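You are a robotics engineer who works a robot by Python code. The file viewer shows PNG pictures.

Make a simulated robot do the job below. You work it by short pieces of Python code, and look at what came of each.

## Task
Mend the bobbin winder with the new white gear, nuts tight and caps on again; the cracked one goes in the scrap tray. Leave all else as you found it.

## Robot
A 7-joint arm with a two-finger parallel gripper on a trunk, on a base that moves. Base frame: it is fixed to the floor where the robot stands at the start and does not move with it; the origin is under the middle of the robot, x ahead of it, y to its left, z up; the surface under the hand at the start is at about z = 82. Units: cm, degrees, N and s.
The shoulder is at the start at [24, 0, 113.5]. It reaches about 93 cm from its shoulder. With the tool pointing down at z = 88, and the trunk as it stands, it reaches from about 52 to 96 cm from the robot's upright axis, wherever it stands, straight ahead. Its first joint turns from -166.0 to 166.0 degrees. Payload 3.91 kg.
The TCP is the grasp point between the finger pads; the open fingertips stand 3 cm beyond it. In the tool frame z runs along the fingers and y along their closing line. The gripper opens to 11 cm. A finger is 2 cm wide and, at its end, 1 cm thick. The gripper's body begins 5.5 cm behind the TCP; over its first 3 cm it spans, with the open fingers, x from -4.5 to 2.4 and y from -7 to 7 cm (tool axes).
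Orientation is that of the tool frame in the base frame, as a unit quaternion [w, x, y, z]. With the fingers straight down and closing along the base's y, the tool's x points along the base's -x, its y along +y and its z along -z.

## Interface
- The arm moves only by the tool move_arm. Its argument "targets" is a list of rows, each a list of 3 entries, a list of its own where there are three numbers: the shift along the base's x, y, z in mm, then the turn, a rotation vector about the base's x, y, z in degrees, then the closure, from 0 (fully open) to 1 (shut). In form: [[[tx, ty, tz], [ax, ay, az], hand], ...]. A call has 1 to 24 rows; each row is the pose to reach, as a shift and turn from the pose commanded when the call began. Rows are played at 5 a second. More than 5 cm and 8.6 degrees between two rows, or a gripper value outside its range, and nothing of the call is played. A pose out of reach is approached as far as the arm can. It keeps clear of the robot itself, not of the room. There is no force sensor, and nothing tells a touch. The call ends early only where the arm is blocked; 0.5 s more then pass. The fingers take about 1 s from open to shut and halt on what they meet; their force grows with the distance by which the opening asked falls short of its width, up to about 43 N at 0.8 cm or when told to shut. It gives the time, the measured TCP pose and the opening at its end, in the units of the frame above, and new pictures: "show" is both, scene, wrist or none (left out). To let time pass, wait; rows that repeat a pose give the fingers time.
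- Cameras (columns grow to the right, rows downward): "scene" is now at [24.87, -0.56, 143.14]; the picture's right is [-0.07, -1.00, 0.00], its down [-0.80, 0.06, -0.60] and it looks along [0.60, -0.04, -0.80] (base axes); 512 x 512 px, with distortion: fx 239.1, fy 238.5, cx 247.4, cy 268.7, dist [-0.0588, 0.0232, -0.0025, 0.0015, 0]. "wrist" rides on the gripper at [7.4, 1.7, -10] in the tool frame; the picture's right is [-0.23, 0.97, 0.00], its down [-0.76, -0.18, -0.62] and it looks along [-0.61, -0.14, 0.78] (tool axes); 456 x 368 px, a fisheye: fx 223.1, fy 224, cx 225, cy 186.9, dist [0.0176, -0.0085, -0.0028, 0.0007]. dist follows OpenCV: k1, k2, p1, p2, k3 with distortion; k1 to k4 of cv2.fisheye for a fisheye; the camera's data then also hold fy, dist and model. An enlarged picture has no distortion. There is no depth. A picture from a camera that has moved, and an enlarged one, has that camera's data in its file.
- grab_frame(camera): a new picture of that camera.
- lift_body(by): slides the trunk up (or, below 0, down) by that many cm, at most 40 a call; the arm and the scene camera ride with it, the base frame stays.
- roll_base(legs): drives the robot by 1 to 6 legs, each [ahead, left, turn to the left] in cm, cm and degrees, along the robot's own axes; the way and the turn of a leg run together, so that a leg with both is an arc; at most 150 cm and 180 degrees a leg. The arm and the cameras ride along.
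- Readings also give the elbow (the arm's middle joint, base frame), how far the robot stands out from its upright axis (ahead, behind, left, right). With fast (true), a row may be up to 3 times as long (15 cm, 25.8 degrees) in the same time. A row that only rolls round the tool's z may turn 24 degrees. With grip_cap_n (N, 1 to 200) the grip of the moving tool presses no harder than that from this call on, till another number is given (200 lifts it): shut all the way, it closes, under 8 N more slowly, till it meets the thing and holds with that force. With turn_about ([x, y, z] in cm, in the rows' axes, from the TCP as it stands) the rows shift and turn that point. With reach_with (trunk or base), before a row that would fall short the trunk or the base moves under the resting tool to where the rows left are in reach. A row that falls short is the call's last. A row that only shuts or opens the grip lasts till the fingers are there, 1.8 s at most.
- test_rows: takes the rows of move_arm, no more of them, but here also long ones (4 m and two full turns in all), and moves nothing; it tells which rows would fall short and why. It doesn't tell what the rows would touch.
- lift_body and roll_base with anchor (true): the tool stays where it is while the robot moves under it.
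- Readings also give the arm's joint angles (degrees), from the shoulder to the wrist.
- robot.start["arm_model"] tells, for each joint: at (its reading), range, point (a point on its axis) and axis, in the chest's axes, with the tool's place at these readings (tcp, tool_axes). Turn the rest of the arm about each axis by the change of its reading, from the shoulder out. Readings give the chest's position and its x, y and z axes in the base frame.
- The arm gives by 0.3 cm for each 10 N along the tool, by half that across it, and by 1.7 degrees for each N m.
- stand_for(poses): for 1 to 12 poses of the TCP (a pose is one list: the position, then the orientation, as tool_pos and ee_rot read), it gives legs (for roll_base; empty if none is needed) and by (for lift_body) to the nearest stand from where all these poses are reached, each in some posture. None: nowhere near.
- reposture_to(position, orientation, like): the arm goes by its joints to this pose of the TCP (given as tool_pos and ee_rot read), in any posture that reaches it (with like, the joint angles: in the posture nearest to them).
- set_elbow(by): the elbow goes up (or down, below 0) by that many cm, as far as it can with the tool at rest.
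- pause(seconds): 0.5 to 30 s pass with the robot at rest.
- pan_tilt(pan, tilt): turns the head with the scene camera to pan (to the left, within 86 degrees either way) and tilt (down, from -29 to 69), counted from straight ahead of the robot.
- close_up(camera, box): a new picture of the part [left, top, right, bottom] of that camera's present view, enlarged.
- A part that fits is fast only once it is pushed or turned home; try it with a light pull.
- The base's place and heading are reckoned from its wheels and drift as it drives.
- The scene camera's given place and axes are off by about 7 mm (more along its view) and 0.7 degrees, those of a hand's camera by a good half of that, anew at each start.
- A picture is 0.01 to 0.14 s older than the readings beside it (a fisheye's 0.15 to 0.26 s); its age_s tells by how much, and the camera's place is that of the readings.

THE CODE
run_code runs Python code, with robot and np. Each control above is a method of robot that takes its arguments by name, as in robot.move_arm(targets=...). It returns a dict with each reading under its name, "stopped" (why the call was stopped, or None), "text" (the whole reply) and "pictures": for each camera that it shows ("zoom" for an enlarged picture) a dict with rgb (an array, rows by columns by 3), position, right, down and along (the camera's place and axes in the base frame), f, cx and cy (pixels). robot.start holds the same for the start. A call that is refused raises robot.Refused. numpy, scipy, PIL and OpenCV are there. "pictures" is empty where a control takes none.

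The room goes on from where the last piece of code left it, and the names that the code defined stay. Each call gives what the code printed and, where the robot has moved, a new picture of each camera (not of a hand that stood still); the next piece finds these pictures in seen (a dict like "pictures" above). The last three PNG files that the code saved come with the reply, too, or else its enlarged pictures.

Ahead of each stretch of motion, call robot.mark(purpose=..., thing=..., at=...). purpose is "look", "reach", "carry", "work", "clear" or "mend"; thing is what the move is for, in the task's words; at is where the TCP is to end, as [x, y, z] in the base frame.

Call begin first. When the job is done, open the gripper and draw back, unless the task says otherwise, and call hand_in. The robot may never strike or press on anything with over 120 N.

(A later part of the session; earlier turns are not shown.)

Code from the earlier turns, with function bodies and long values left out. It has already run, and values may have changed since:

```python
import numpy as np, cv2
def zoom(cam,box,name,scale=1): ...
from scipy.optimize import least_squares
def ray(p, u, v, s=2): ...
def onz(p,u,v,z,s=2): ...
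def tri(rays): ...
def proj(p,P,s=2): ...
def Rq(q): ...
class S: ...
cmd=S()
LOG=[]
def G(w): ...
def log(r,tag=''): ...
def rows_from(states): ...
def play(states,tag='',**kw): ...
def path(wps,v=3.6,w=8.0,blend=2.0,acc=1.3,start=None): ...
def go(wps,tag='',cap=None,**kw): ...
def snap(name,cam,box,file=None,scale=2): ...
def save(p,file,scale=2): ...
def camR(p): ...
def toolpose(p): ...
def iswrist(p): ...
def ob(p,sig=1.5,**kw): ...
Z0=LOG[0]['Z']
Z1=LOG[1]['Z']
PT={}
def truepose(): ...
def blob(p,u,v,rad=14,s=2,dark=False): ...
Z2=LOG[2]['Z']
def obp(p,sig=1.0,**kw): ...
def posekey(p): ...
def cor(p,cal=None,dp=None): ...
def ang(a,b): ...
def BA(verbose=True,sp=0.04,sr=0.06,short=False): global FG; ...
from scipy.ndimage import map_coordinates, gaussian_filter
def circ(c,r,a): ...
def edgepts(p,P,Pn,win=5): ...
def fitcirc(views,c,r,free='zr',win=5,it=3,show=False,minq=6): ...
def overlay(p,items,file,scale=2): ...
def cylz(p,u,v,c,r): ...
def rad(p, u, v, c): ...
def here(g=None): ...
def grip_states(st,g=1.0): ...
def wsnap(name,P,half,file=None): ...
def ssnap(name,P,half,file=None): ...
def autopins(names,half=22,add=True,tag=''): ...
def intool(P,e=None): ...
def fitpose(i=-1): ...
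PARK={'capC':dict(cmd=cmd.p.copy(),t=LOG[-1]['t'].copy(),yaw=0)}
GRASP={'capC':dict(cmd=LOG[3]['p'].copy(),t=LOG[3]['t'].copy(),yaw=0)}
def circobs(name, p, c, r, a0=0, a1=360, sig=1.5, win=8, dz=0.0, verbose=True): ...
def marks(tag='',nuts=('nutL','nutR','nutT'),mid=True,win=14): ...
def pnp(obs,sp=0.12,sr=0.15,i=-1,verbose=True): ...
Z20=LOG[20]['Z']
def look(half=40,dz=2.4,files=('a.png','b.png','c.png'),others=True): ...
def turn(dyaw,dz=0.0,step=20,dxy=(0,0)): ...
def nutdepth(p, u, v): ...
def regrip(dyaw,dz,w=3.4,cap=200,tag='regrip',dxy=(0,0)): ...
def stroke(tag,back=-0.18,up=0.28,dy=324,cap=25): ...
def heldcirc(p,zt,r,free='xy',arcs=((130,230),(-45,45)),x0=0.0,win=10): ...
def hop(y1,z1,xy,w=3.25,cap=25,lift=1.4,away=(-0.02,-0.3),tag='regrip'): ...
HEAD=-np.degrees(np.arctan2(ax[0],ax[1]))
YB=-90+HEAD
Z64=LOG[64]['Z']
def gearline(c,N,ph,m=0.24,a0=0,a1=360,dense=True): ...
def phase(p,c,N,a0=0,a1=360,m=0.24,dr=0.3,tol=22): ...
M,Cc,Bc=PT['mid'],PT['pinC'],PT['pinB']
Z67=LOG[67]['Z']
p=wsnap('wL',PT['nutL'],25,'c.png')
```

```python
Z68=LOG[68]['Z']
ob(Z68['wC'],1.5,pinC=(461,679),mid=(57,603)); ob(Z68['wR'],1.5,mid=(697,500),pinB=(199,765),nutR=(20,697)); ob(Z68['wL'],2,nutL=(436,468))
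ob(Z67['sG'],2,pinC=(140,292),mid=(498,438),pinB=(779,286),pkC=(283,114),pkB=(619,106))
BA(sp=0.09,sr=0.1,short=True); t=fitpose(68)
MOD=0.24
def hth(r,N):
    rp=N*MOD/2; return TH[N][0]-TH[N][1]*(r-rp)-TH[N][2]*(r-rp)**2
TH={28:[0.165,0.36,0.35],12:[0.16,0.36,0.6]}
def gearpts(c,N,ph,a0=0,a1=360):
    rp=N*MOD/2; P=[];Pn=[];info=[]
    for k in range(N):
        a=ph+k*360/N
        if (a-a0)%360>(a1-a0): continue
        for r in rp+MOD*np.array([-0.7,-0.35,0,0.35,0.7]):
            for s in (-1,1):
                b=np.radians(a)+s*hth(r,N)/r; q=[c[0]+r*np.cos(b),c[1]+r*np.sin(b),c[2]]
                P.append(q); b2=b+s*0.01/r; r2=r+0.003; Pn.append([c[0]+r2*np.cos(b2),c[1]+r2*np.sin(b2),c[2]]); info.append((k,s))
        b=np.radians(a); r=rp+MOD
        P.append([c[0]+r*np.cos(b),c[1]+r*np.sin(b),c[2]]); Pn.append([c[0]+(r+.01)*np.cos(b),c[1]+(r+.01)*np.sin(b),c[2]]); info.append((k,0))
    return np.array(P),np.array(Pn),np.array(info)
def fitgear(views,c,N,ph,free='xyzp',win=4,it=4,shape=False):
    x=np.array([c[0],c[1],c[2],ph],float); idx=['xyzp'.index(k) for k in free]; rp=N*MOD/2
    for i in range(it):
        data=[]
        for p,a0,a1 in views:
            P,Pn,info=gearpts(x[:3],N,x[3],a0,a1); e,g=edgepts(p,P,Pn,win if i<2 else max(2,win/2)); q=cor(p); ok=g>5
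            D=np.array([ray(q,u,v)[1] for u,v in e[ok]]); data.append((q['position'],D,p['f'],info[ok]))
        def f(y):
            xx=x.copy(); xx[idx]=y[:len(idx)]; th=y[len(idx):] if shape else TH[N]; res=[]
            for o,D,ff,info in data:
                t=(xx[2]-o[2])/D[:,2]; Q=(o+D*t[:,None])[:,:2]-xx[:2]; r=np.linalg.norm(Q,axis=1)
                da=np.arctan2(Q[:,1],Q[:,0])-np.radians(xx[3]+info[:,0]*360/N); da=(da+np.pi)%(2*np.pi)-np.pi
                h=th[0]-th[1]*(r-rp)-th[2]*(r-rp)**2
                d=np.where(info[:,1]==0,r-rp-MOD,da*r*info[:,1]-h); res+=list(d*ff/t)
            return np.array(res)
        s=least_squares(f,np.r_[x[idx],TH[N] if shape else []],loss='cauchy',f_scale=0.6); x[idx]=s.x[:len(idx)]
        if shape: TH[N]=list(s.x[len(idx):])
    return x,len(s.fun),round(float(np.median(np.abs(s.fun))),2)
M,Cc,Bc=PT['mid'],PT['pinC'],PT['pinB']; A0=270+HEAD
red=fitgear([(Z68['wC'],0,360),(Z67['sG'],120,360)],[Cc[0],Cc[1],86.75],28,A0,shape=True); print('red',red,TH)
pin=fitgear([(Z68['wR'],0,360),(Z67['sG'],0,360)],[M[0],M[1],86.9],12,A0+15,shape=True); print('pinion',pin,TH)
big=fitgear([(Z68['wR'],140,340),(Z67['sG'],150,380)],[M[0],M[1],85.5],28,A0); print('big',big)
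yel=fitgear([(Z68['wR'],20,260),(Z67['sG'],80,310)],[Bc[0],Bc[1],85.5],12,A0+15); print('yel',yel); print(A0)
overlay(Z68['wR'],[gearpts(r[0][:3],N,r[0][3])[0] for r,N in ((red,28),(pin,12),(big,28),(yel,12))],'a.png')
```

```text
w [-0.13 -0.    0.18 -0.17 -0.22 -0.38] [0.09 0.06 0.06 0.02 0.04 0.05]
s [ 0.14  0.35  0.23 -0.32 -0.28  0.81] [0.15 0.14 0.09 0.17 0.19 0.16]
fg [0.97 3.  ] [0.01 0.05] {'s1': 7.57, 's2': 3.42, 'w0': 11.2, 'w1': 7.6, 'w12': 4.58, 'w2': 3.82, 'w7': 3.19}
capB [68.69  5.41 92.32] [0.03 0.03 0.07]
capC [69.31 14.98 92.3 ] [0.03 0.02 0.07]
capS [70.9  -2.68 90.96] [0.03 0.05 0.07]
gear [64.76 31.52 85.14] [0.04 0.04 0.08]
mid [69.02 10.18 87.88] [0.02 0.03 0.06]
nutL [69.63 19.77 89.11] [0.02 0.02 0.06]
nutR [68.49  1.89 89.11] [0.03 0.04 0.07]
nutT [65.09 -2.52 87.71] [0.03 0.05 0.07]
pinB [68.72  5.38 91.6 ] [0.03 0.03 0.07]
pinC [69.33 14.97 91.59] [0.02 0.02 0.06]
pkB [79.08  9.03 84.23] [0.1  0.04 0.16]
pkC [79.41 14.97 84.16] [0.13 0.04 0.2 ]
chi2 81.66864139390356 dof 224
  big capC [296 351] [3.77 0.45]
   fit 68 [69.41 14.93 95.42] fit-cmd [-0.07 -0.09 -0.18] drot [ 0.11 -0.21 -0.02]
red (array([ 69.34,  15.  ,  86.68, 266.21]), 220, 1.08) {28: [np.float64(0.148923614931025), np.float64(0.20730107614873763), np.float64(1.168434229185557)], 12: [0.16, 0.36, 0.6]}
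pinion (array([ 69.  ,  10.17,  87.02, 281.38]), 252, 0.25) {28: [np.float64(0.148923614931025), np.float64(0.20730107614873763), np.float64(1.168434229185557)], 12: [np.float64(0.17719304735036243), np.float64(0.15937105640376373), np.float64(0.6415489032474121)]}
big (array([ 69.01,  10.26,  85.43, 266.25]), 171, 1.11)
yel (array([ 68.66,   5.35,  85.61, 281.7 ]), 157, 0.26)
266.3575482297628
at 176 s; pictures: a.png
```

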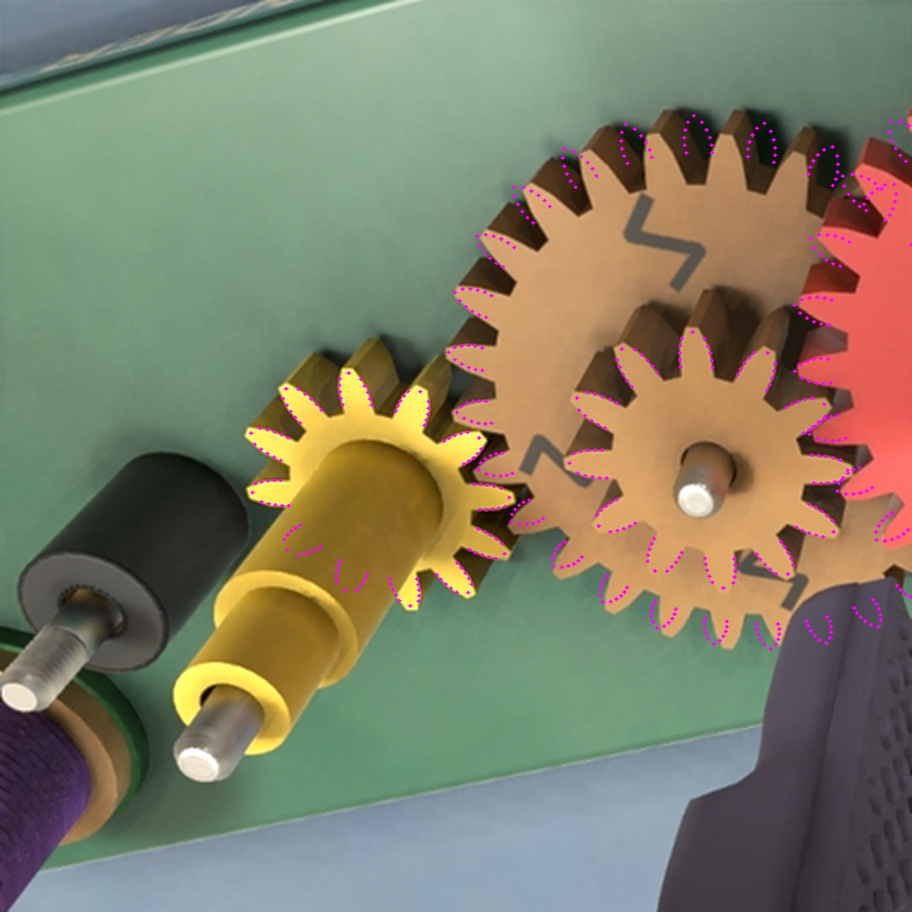

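```python
MOD=0.25; TH={26:[0.165,0.36,0.35],12:[0.16,0.3,0.6]}
red=fitgear([(Z68['wC'],0,360),(Z67['sG'],120,360)],[Cc[0],Cc[1],86.85],26,A0,shape=True); print('red',red,TH)
pin=fitgear([(Z68['wR'],0,360),(Z67['sG'],0,360)],[M[0],M[1],86.9],12,A0+15,shape=True); print('pinion',pin,TH)
big=fitgear([(Z68['wR'],140,340),(Z67['sG'],150,380)],[M[0],M[1],85.5],26,A0); print('big',big)
yel=fitgear([(Z68['wR'],20,260),(Z67['sG'],80,310)],[Bc[0],Bc[1],85.5],12,A0+15); print('yel',yel); print(A0)
overlay(Z68['wR'],[gearpts(r[0][:3],N,r[0][3])[0] for r,N in ((red,26),(pin,12),(big,26),(yel,12))],'a.png')
g=PT['gear']
print(phase(Z1['wG'],g,12,m=0.25),phase(Z1['wG'],g-[0,0,1.4],26,m=0.25,tol=12))
a=onz(cor(Z1['wG']),590,553,g[2])-g; b=onz(cor(Z1['wG']),705,468,g[2]-1.4)-g
pa,pb=np.degrees(np.arctan2(a[1],a[0])),np.degrees(np.arctan2(b[1],b[0])); print(pa,np.linalg.norm(a[:2]),pb,np.linalg.norm(b[:2]))
V=[(Z1['wG'],0,360),(Z2['wG'],0,360),(Z20['wG'],0,360),(Z0['s0_G'],0,360)]
npin=fitgear(V,g,12,pa); nbig=fitgear(V,g-[0,0,1.4],26,pb); print(npin,nbig)
overlay(Z1['wG'],[gearpts(r[0][:3],N,r[0][3])[0] for r,N in ((npin,12),(nbig,26))],'b.png')
```

```text
red (array([ 69.32,  14.97,  86.8 , 266.35]), 454, 0.26) {26: [np.float64(0.17299155690658163), np.float64(0.29691909265958333), np.float64(0.5027291717510483)], 12: [0.16, 0.3, 0.6]}
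pinion (array([ 69.  ,  10.17,  87.02, 281.4 ]), 257, 0.26) {26: [np.float64(0.17299155690658163), np.float64(0.29691909265958333), np.float64(0.5027291717510483)], 12: [np.float64(0.16705121633187225), np.float64(0.2372050025926852), np.float64(0.8454558026032974)]}
big (array([ 69.  ,  10.17,  85.62, 266.39]), 345, 0.26)
yel (array([ 68.66,   5.36,  85.62, 281.75]), 165, 0.24)
266.3575482297628
[[11.29  0.29  0.41]
 [11.28  0.27  0.34]
 [11.3   0.21  0.23]] [[3.29 0.24 0.32]
 [3.24 0.2  0.24]
 [3.23 0.14 0.16]]
72.8068434286217 1.7388034428950494 86.42914633126017 3.497204964948691
(array([64.76, 31.52, 85.13, 71.34]), 518, 0.21) (array([64.76, 31.51, 83.74, 86.32]), 1080, 0.21)
at 176 s; pictures: a.png, b.png
```

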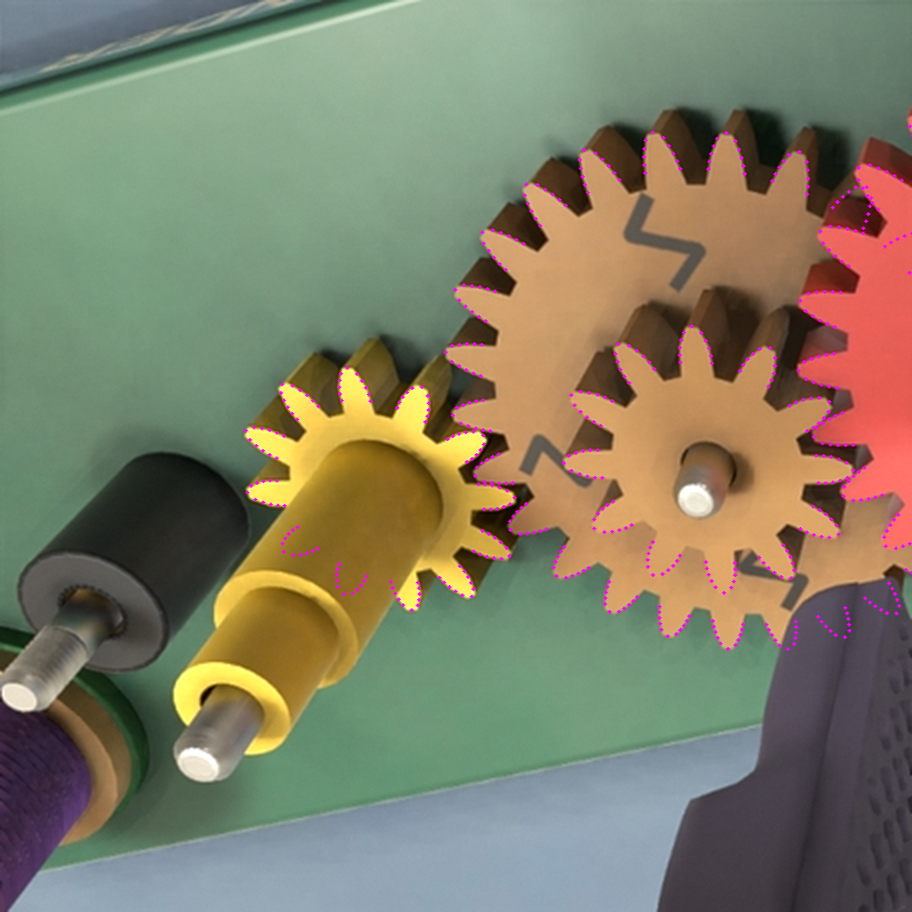

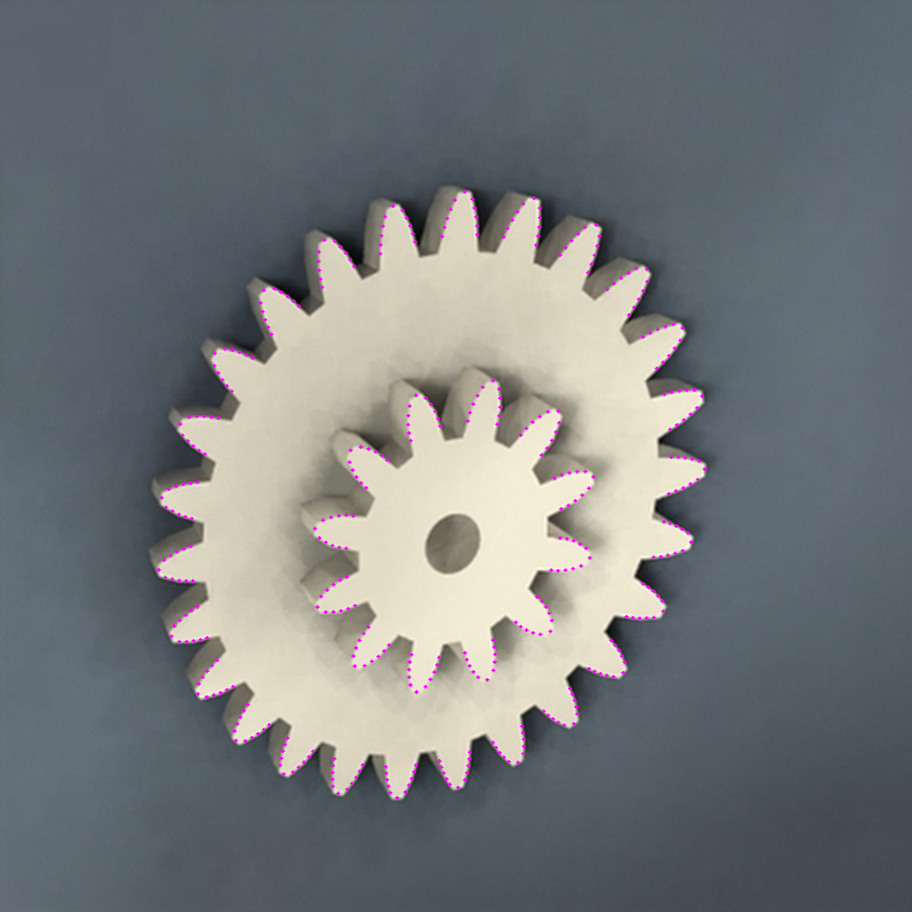

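```python
MAT=82.74
e=go([(69.44,15.05,90.27,HEAD,G(3.0),1.3)],'at red')
robot.pause(seconds=0.5)
t,_=truepose()
p=wsnap('wC',[69.3,15,89.3],55,'a.png'); print(proj(cor(p),[PT['pinC']]))
p=wsnap('wR',[68.9,7.5,88.5],50,'b.png'); print(proj(cor(p),[PT['mid'],PT['pinB'],PT['nutR']]))
p=wsnap('wL',PT['nutL'],25); print(proj(cor(p),[PT['nutL']]),blob(p,*proj(cor(p),PT['nutL'])[0],rad=45))
```

```text
[69] at red t=177.2 cmd=[69.44 15.05 90.27] yaw=-3.6 read-cmd=[ 0.01 -0.02  0.03] drot=[ 0.11 -0.   -0.03] w=4.53 J=[-72.5  81.5  90.1 108.  -81.7 -92.6 -31.6] chestz=114.98 stopped=None
   true [69.44 14.97 90.23] true-cmd [ 0.   -0.08 -0.04] drot [ 0.21 -0.09 -0.05]
[[456.24 668.29]]
[[787.62 357.74]
 [143.78 732.96]
 [-32.26 593.16]]
[[428.73 475.85]] (np.float64(441.70352490421453), np.float64(455.4770881226054), np.float64(64.45109785487341))
at 178 s; pictures: scene, wrist, a.png, b.png
```

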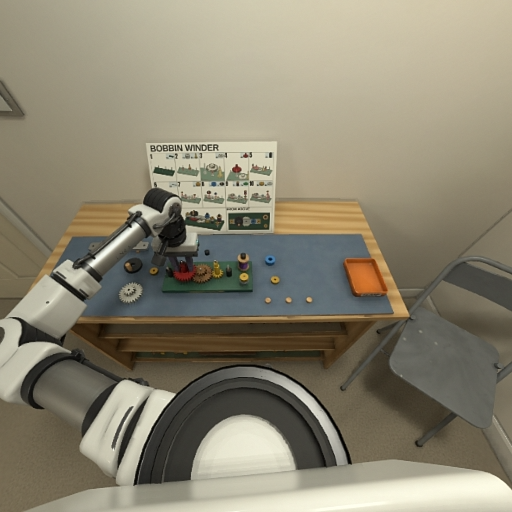

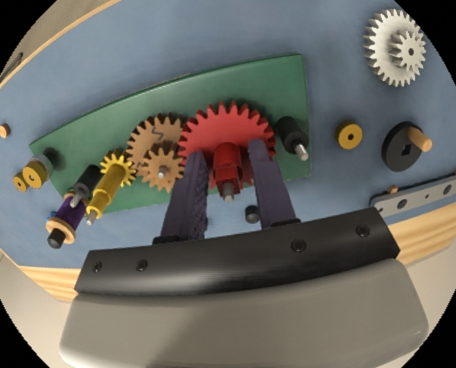

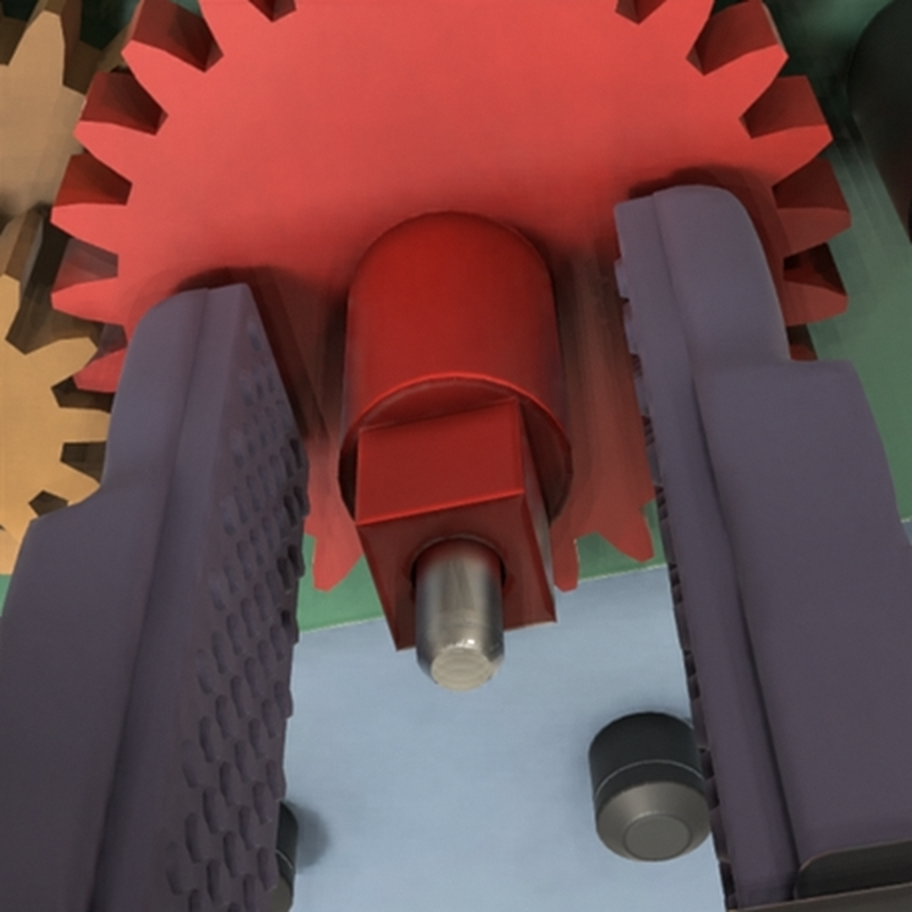

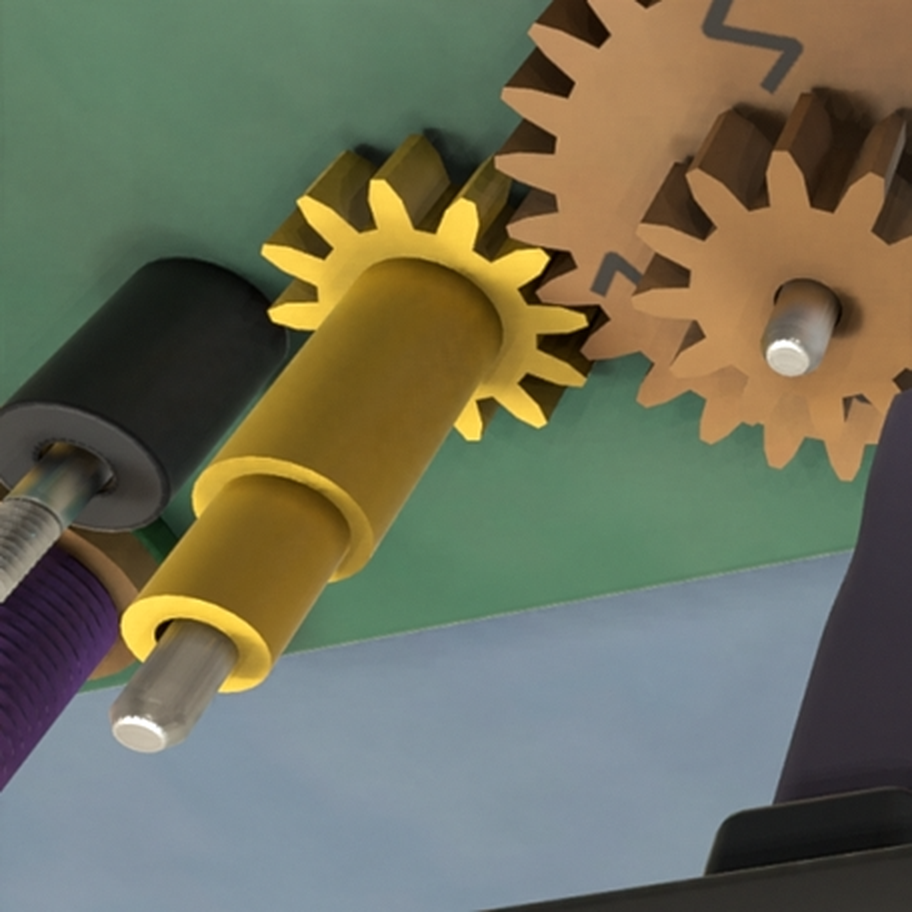

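```python
Z69=LOG[69]['Z']
t=pnp([(PT['pinC'],Z69['wC'],461,669,1.5),(PT['mid'],Z69['wR'],789,357,1.5),(PT['pinB'],Z69['wR'],139,734,1.5)])
print(intool(PT['pinC']))
d=np.clip(PT['pinC'][:2]-t[:2],-0.15,0.15); print(d)
st=[(cmd.p[0]+d[0],cmd.p[1]+d[1],cmd.p[2],cmd.yaw,G(2.5))]
play(grip_states(st),'grip red',grip_cap_n=25)
robot.pause(seconds=0.5)
t,_=truepose()
p=wsnap('wC',t-[0,0,2.2],62,'a.png'); print(proj(cor(p),[PT['pinC']]))
p=wsnap('wR',[68.9,7.5,88.5],50,'b.png'); print(proj(cor(p),[PT['mid'],PT['pinB'],PT['nutR']]))
```

```text
pnp [-0.03  0.03  0.04  0.05 -0.05 -0.07] res [ 0.09 -0.   -0.54 -0.05  0.32  0.06]
   fit -1 [69.49 14.93 90.16] fit-cmd [ 0.05 -0.12 -0.11] drot [ 0.18 -0.06 -0.01]
[ 0.16  0.04 -1.43]
[-0.15  0.04]
[70] grip red t=178.9 cmd=[69.29 15.09 90.27] yaw=-3.6 read-cmd=[-0.06  0.08 -0.04] drot=[ 0.11 -0.12 -0.03] w=1.73 J=[-72.9  81.4  90.1 108.4 -81.6 -92.6 -31.6] chestz=114.98 stopped=None
   true [69.3  15.06 90.13] true-cmd [ 0.01 -0.03 -0.14] drot [ 0.13 -0.13 -0.03]
[[449.58 738.07]]
[[786.69 356.52]
 [146.74 731.95]
 [-27.24 589.24]]
at 179 s; pictures: scene, wrist, a.png, b.png
```

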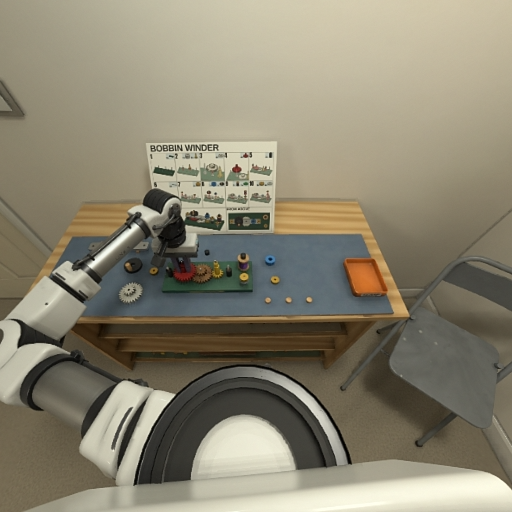

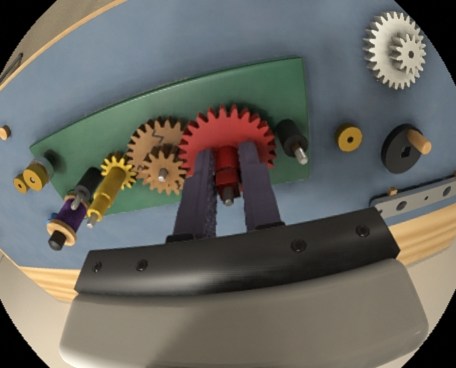

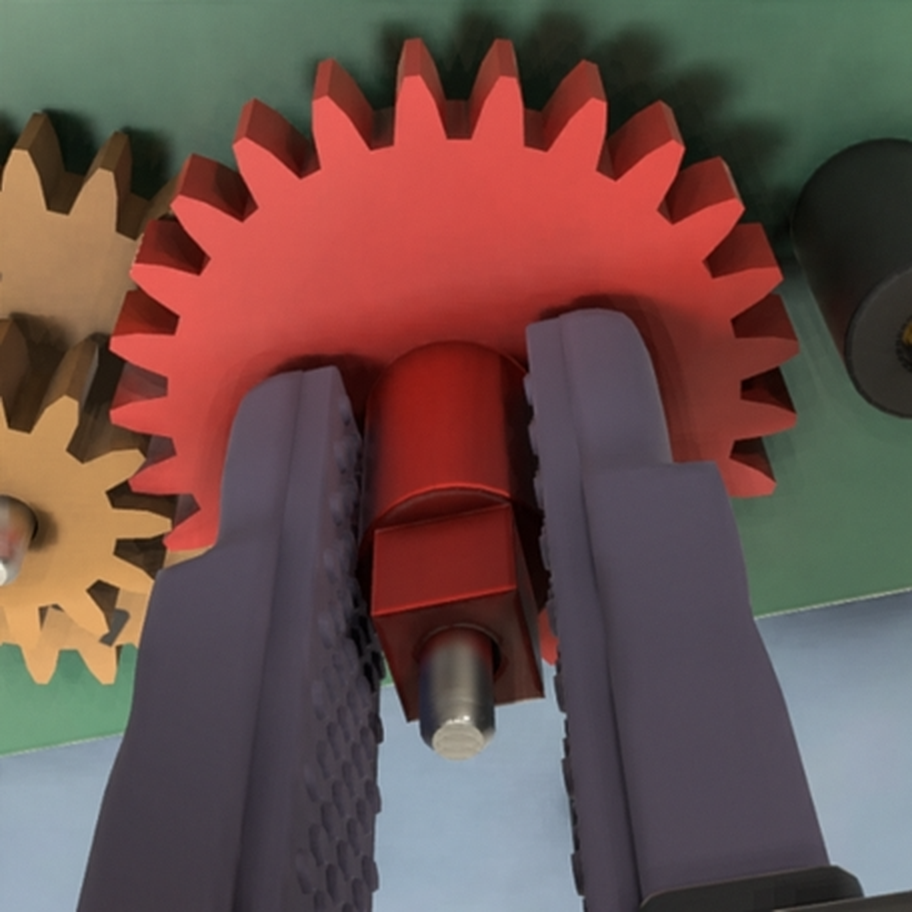

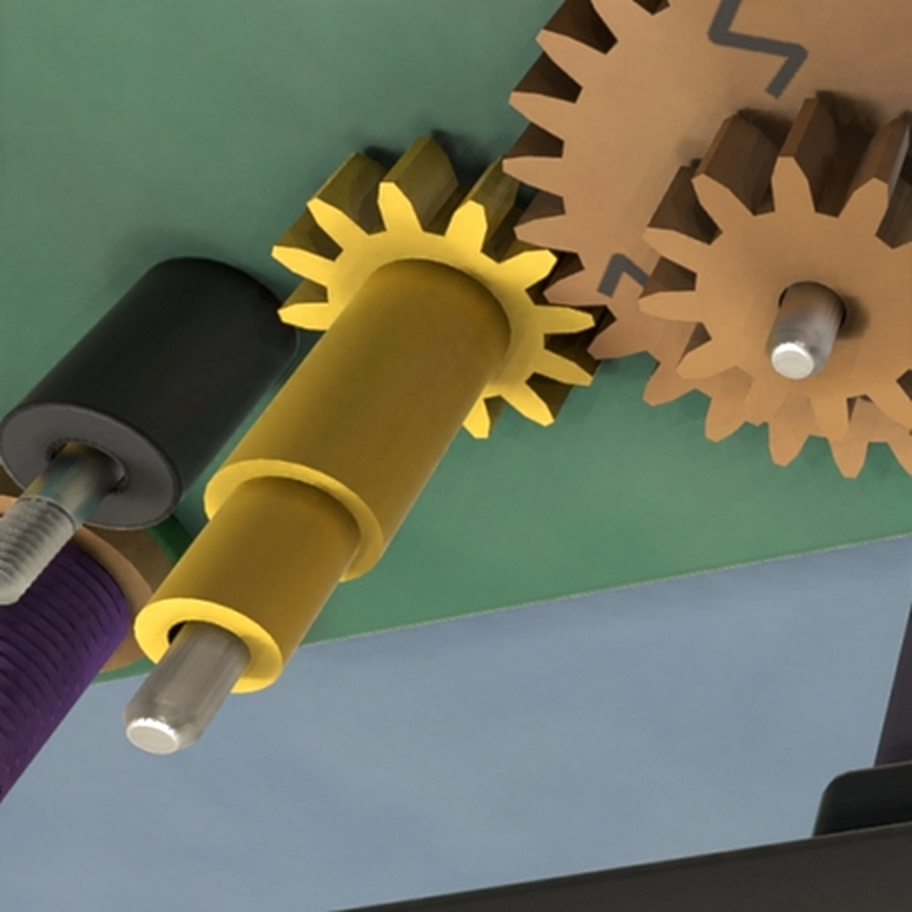

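```python
Z70=LOG[70]['Z']
t=pnp([(PT['pinC'],Z70['wC'],458,739,1.5),(PT['mid'],Z70['wR'],793,359,1.5),(PT['pinB'],Z70['wR'],154,736,1.5)])
r=fitgear([(Z70['wC'],95,275)],[Cc[0],Cc[1],86.8],26,A0,'xyp'); print(r,intool(r[0][:3]),intool(PT['pinC']))
GRASP['red']=dict(cmd=cmd.p.copy(),t=t.copy(),yaw=cmd.yaw,intool=intool(r[0][:3]))
robot.mark(purpose='carry',thing='red gear',at=[80.5,22.5,87.1])
e=go([(69.32,15.08,92,HEAD,1,0.5),(69.38,15.06,97.0,HEAD,1,0.8)],'lift red',blend=0.3)
robot.pause(seconds=0.5)
t,_=truepose()
p=wsnap('wC',t-[0,0,2.2],62,'a.png'); ssnap('sC',[69.3,13,90],28,'b.png')
```

```text
pnp [ 0.06  0.02 -0.08 -0.01 -0.06 -0.01] res [-0.01  0.4  -0.08 -0.2   0.02 -0.26]
   fit -1 [69.28 15.   90.12] fit-cmd [-0.01 -0.09 -0.15] drot [ 0.19 -0.11 -0.11]
(array([ 69.34,  15.  ,  86.8 , 266.29]), 140, 0.03) [-0.05 -0.    3.32] [-0.06 -0.02 -1.48]
[71] lift red t=181.8 cmd=[69.38 15.06 97.  ] yaw=-3.6 read-cmd=[-0.03  0.03 -0.01] drot=[ 0.11 -0.12 -0.03] w=1.72 J=[-72.2  86.1  83.4 108.8 -88.3 -97.5 -32.6] chestz=114.88 stopped=None
   true [69.28 14.89 96.84] true-cmd [-0.1  -0.17 -0.16] drot [ 0.12 -0.18  0.  ]
at 182 s; pictures: scene, wrist, a.png, b.png
```

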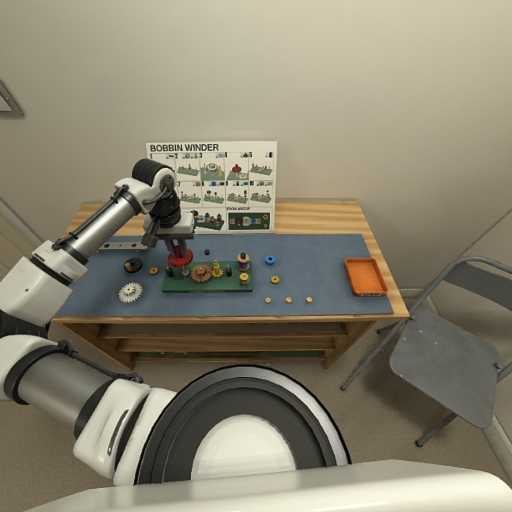

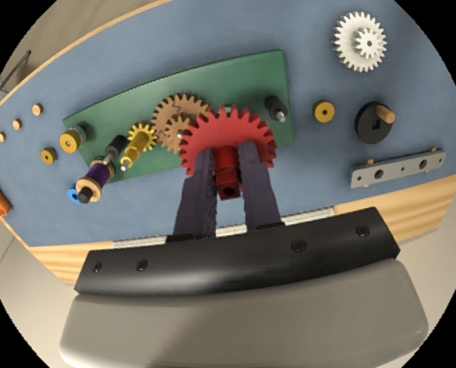

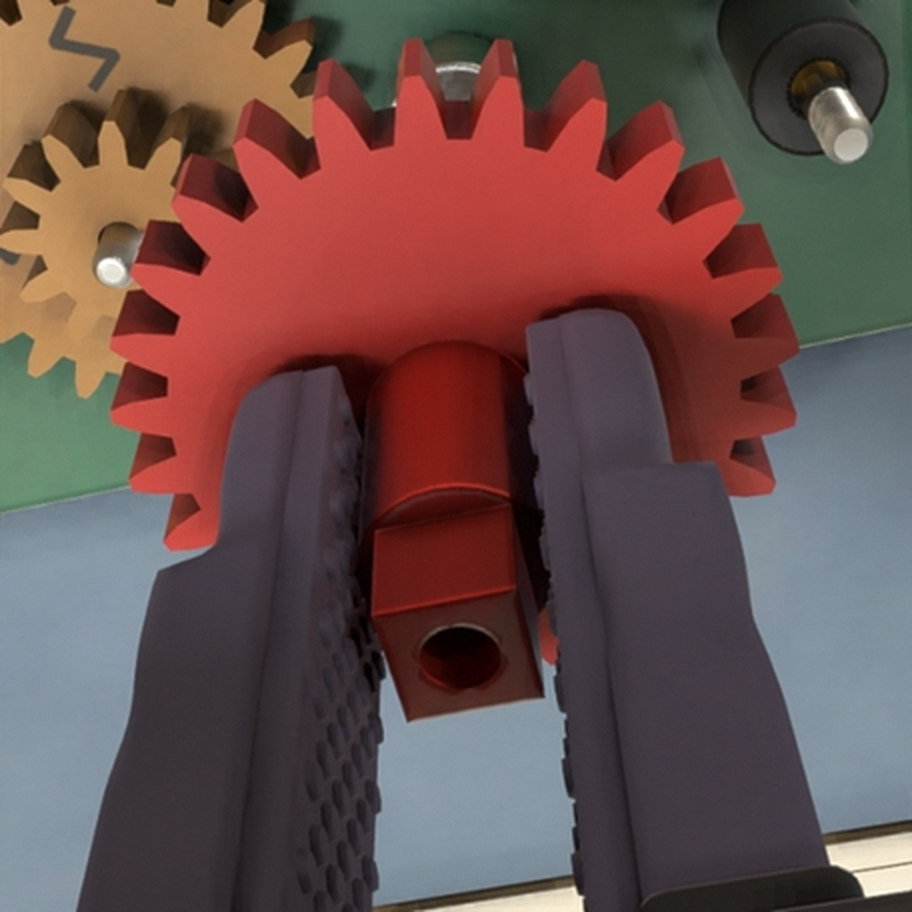

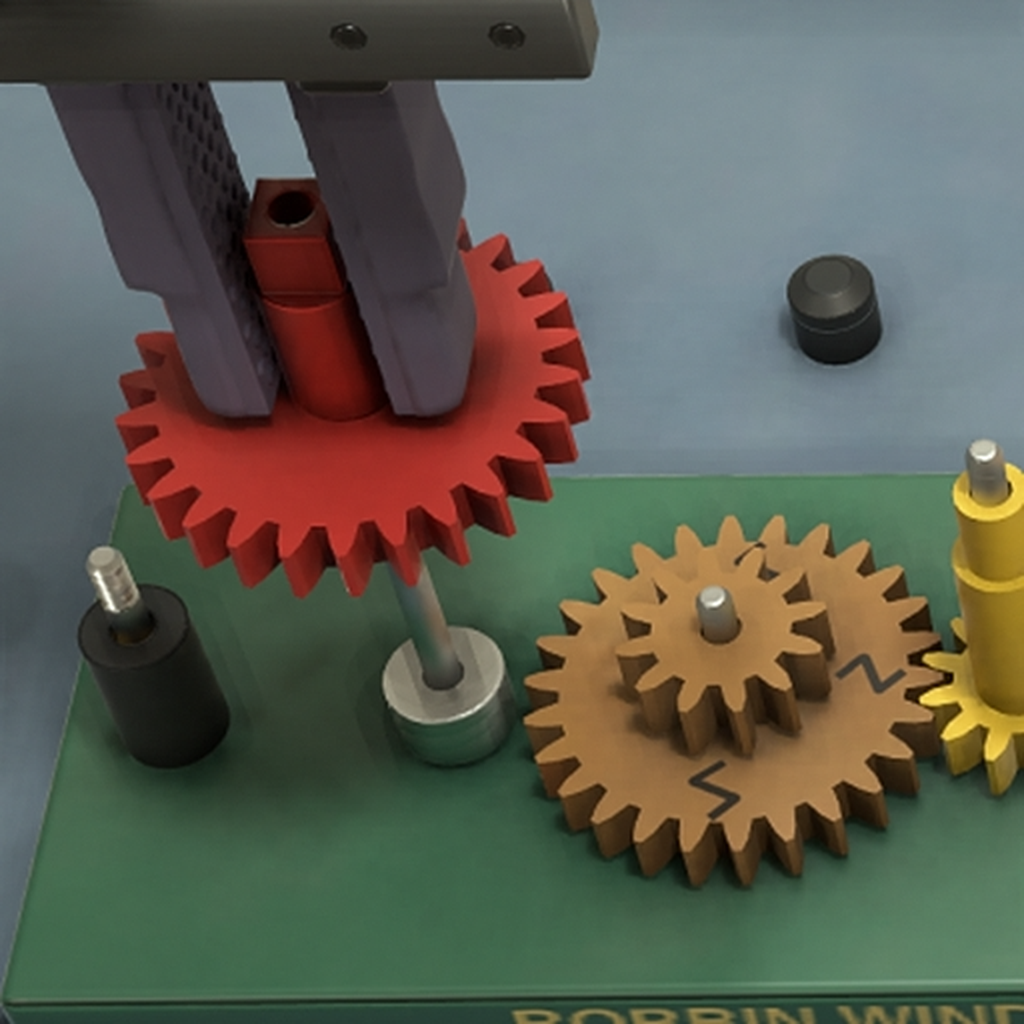

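```python
st=path([(73,17.4,97.2,HEAD,1,2.5),(80.4,22.3,96,HEAD,1,2.8),(80.4,22.3,88.2,HEAD,1,2.2),(80.4,22.3,87.15,HEAD,1,0.5)],blend=3)
play(st,'red on mat')
robot.pause(seconds=0.5)
t,_=truepose()
p=wsnap('wC',t-[0,0,2.2],62,'a.png'); ssnap('sC',t-[0,0,3],22,'b.png')
```

```text
[72] red on mat t=184.9 cmd=[80.4  22.3  87.15] yaw=-3.6 read-cmd=[-0.13  0.02  0.05] drot=[ 0.11 -0.12 -0.03] w=1.72 J=[-59.9  80.7  89.2  76.1 -80.6 -88.5 -12.6] chestz=114.93 stopped=None
   true [80.52 22.44 87.17] true-cmd [0.12 0.14 0.02] drot [ 0.18 -0.   -0.15]
at 185 s; pictures: scene, wrist, a.png, b.png
```

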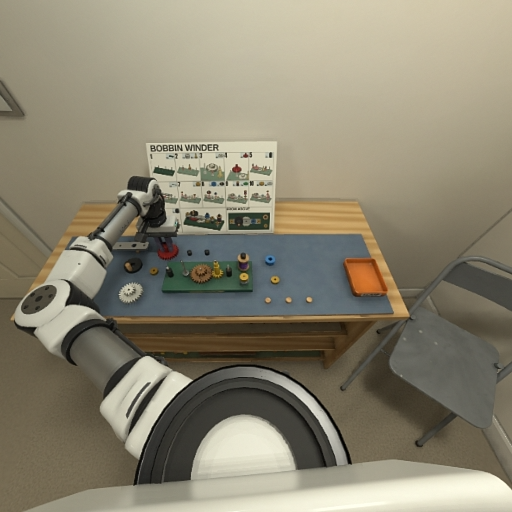

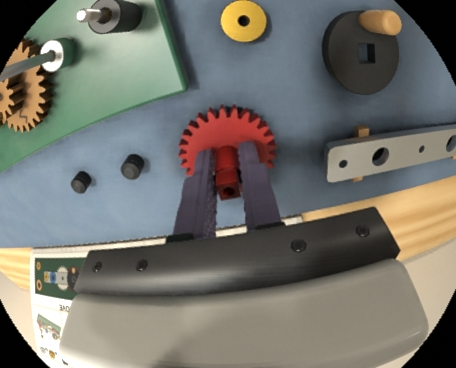

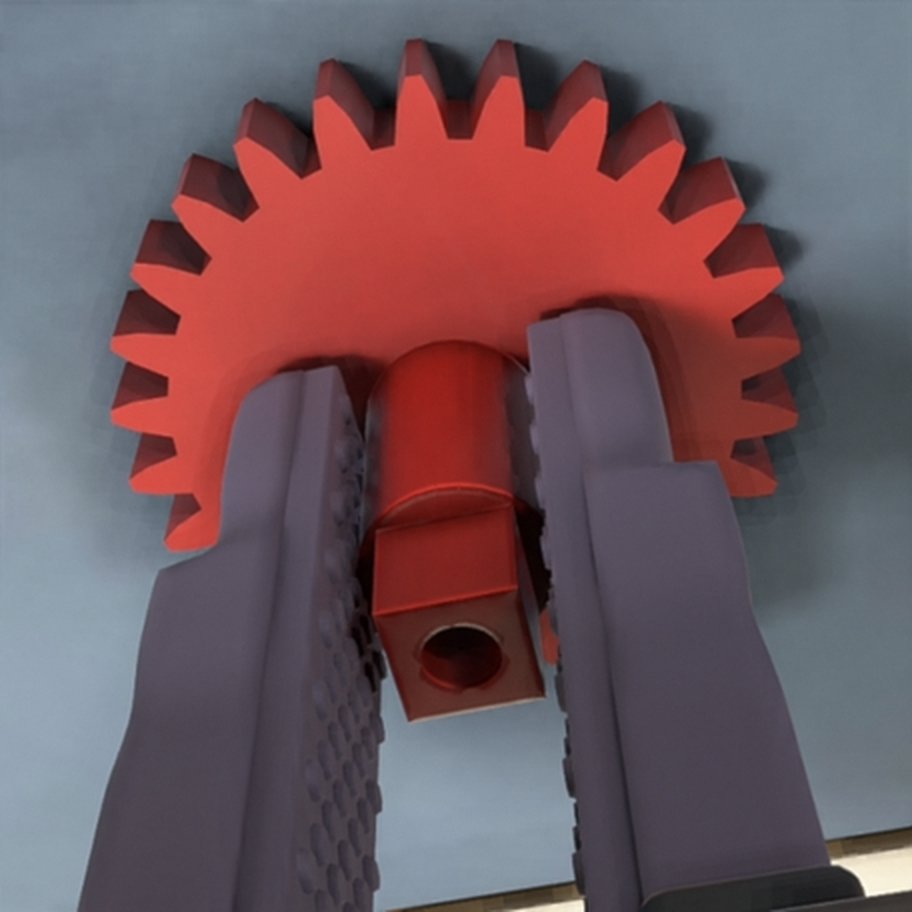

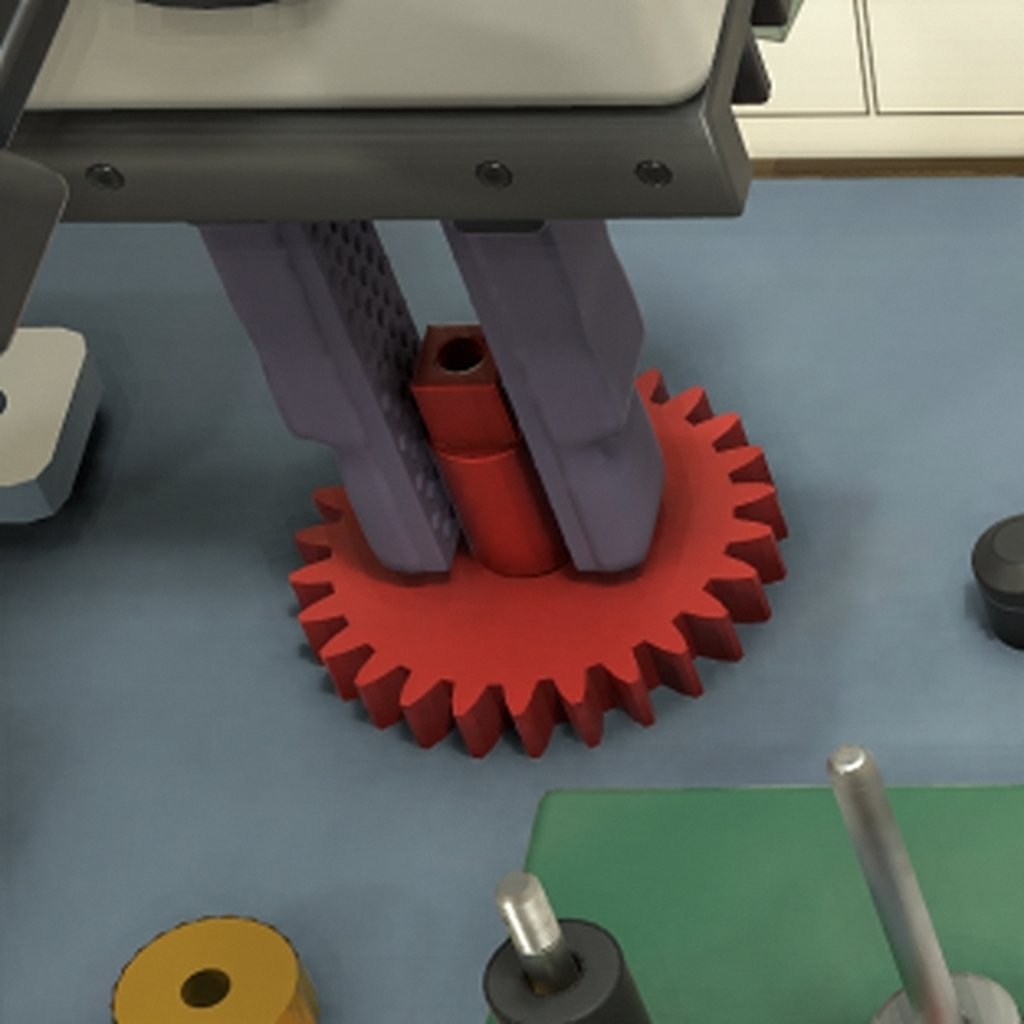

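```python
PARK['red']=dict(cmd=cmd.p.copy(),t=t.copy(),yaw=cmd.yaw)
Z65=LOG[65]['Z']
for p,uv in ((Z64['wC'],(479,635)),(Z65['wC'],(528,684))):
    q=cor(p,None,{}); tt,Rt=toolpose(p); o,d=ray(q,*uv); o=Rt.T@(o-tt); d=Rt.T@d; print('bridge hole in tool',o+d*(2.35-o[2])/d[2])
robot.mark(purpose='clear',thing='red gear',at=[80.4,22.3,93])
play([here(G(3.2))],'release')
robot.mark(purpose='reach',thing='cracked gear',at=[69.0,10.17,88.75])
e=go([(80.4,22.3,93,HEAD,G(3.2),2.5),(78.5,20.2,97,HEAD,G(3.8)),(69.1,10.25,97,HEAD,G(4.4)),(69.1,10.25,91,HEAD,G(4.4),1.6),(69.1,10.25,89.0,HEAD,G(4.4),1.0)],'at cracked',blend=1.8)
robot.pause(seconds=0.5)
t,_=truepose()
p=wsnap('wC',t-[0,0,2.6],62,'a.png'); print(proj(cor(p),[PT['mid'],PT['pinC'],PT['pinB']]))
p=wsnap('wL',[69.5,17,90.3],40,'b.png'); print(proj(cor(p),[PT['pinC'],PT['nutL']]))
p=wsnap('wR',[68.6,3.5,90.3],35,'c.png'); print(proj(cor(p),[PT['pinB'],PT['nutR']]))
```

```text
bridge hole in tool [-0.65  0.    2.35]
bridge hole in tool [-0.64  0.01  2.35]
[73] release t=186.2 cmd=[80.4  22.3  87.15] yaw=-3.6 read-cmd=[ 0.    0.06 -0.21] drot=[ 0.11 -0.12 -0.14] w=3.22 J=[-59.9  80.6  89.3  76.  -80.6 -88.5 -12.5] chestz=114.93 stopped=None
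[74] at cracked t=189.4 cmd=[69.1  10.25 89.  ] yaw=-3.6 read-cmd=[-0.18 -0.22 -0.11] drot=[ 0.    0.   -0.03] w=4.42 J=[-69.   80.3  91.9 111.4 -80.1 -91.8 -38.8] chestz=115.04 stopped=None
   true [69.04 10.15 88.93] true-cmd [-0.06 -0.1  -0.07] drot [ 0.17 -0.04  0.04]
[[ 458.55  565.25]
 [1167.62  752.68]
 [-152.26  971.15]]
[[133.96 657.26]
 [749.19 276.14]]
[[740.01 550.15]
 [349.44 324.21]]
at 190 s; pictures: scene, wrist, a.png, b.png, c.png
```

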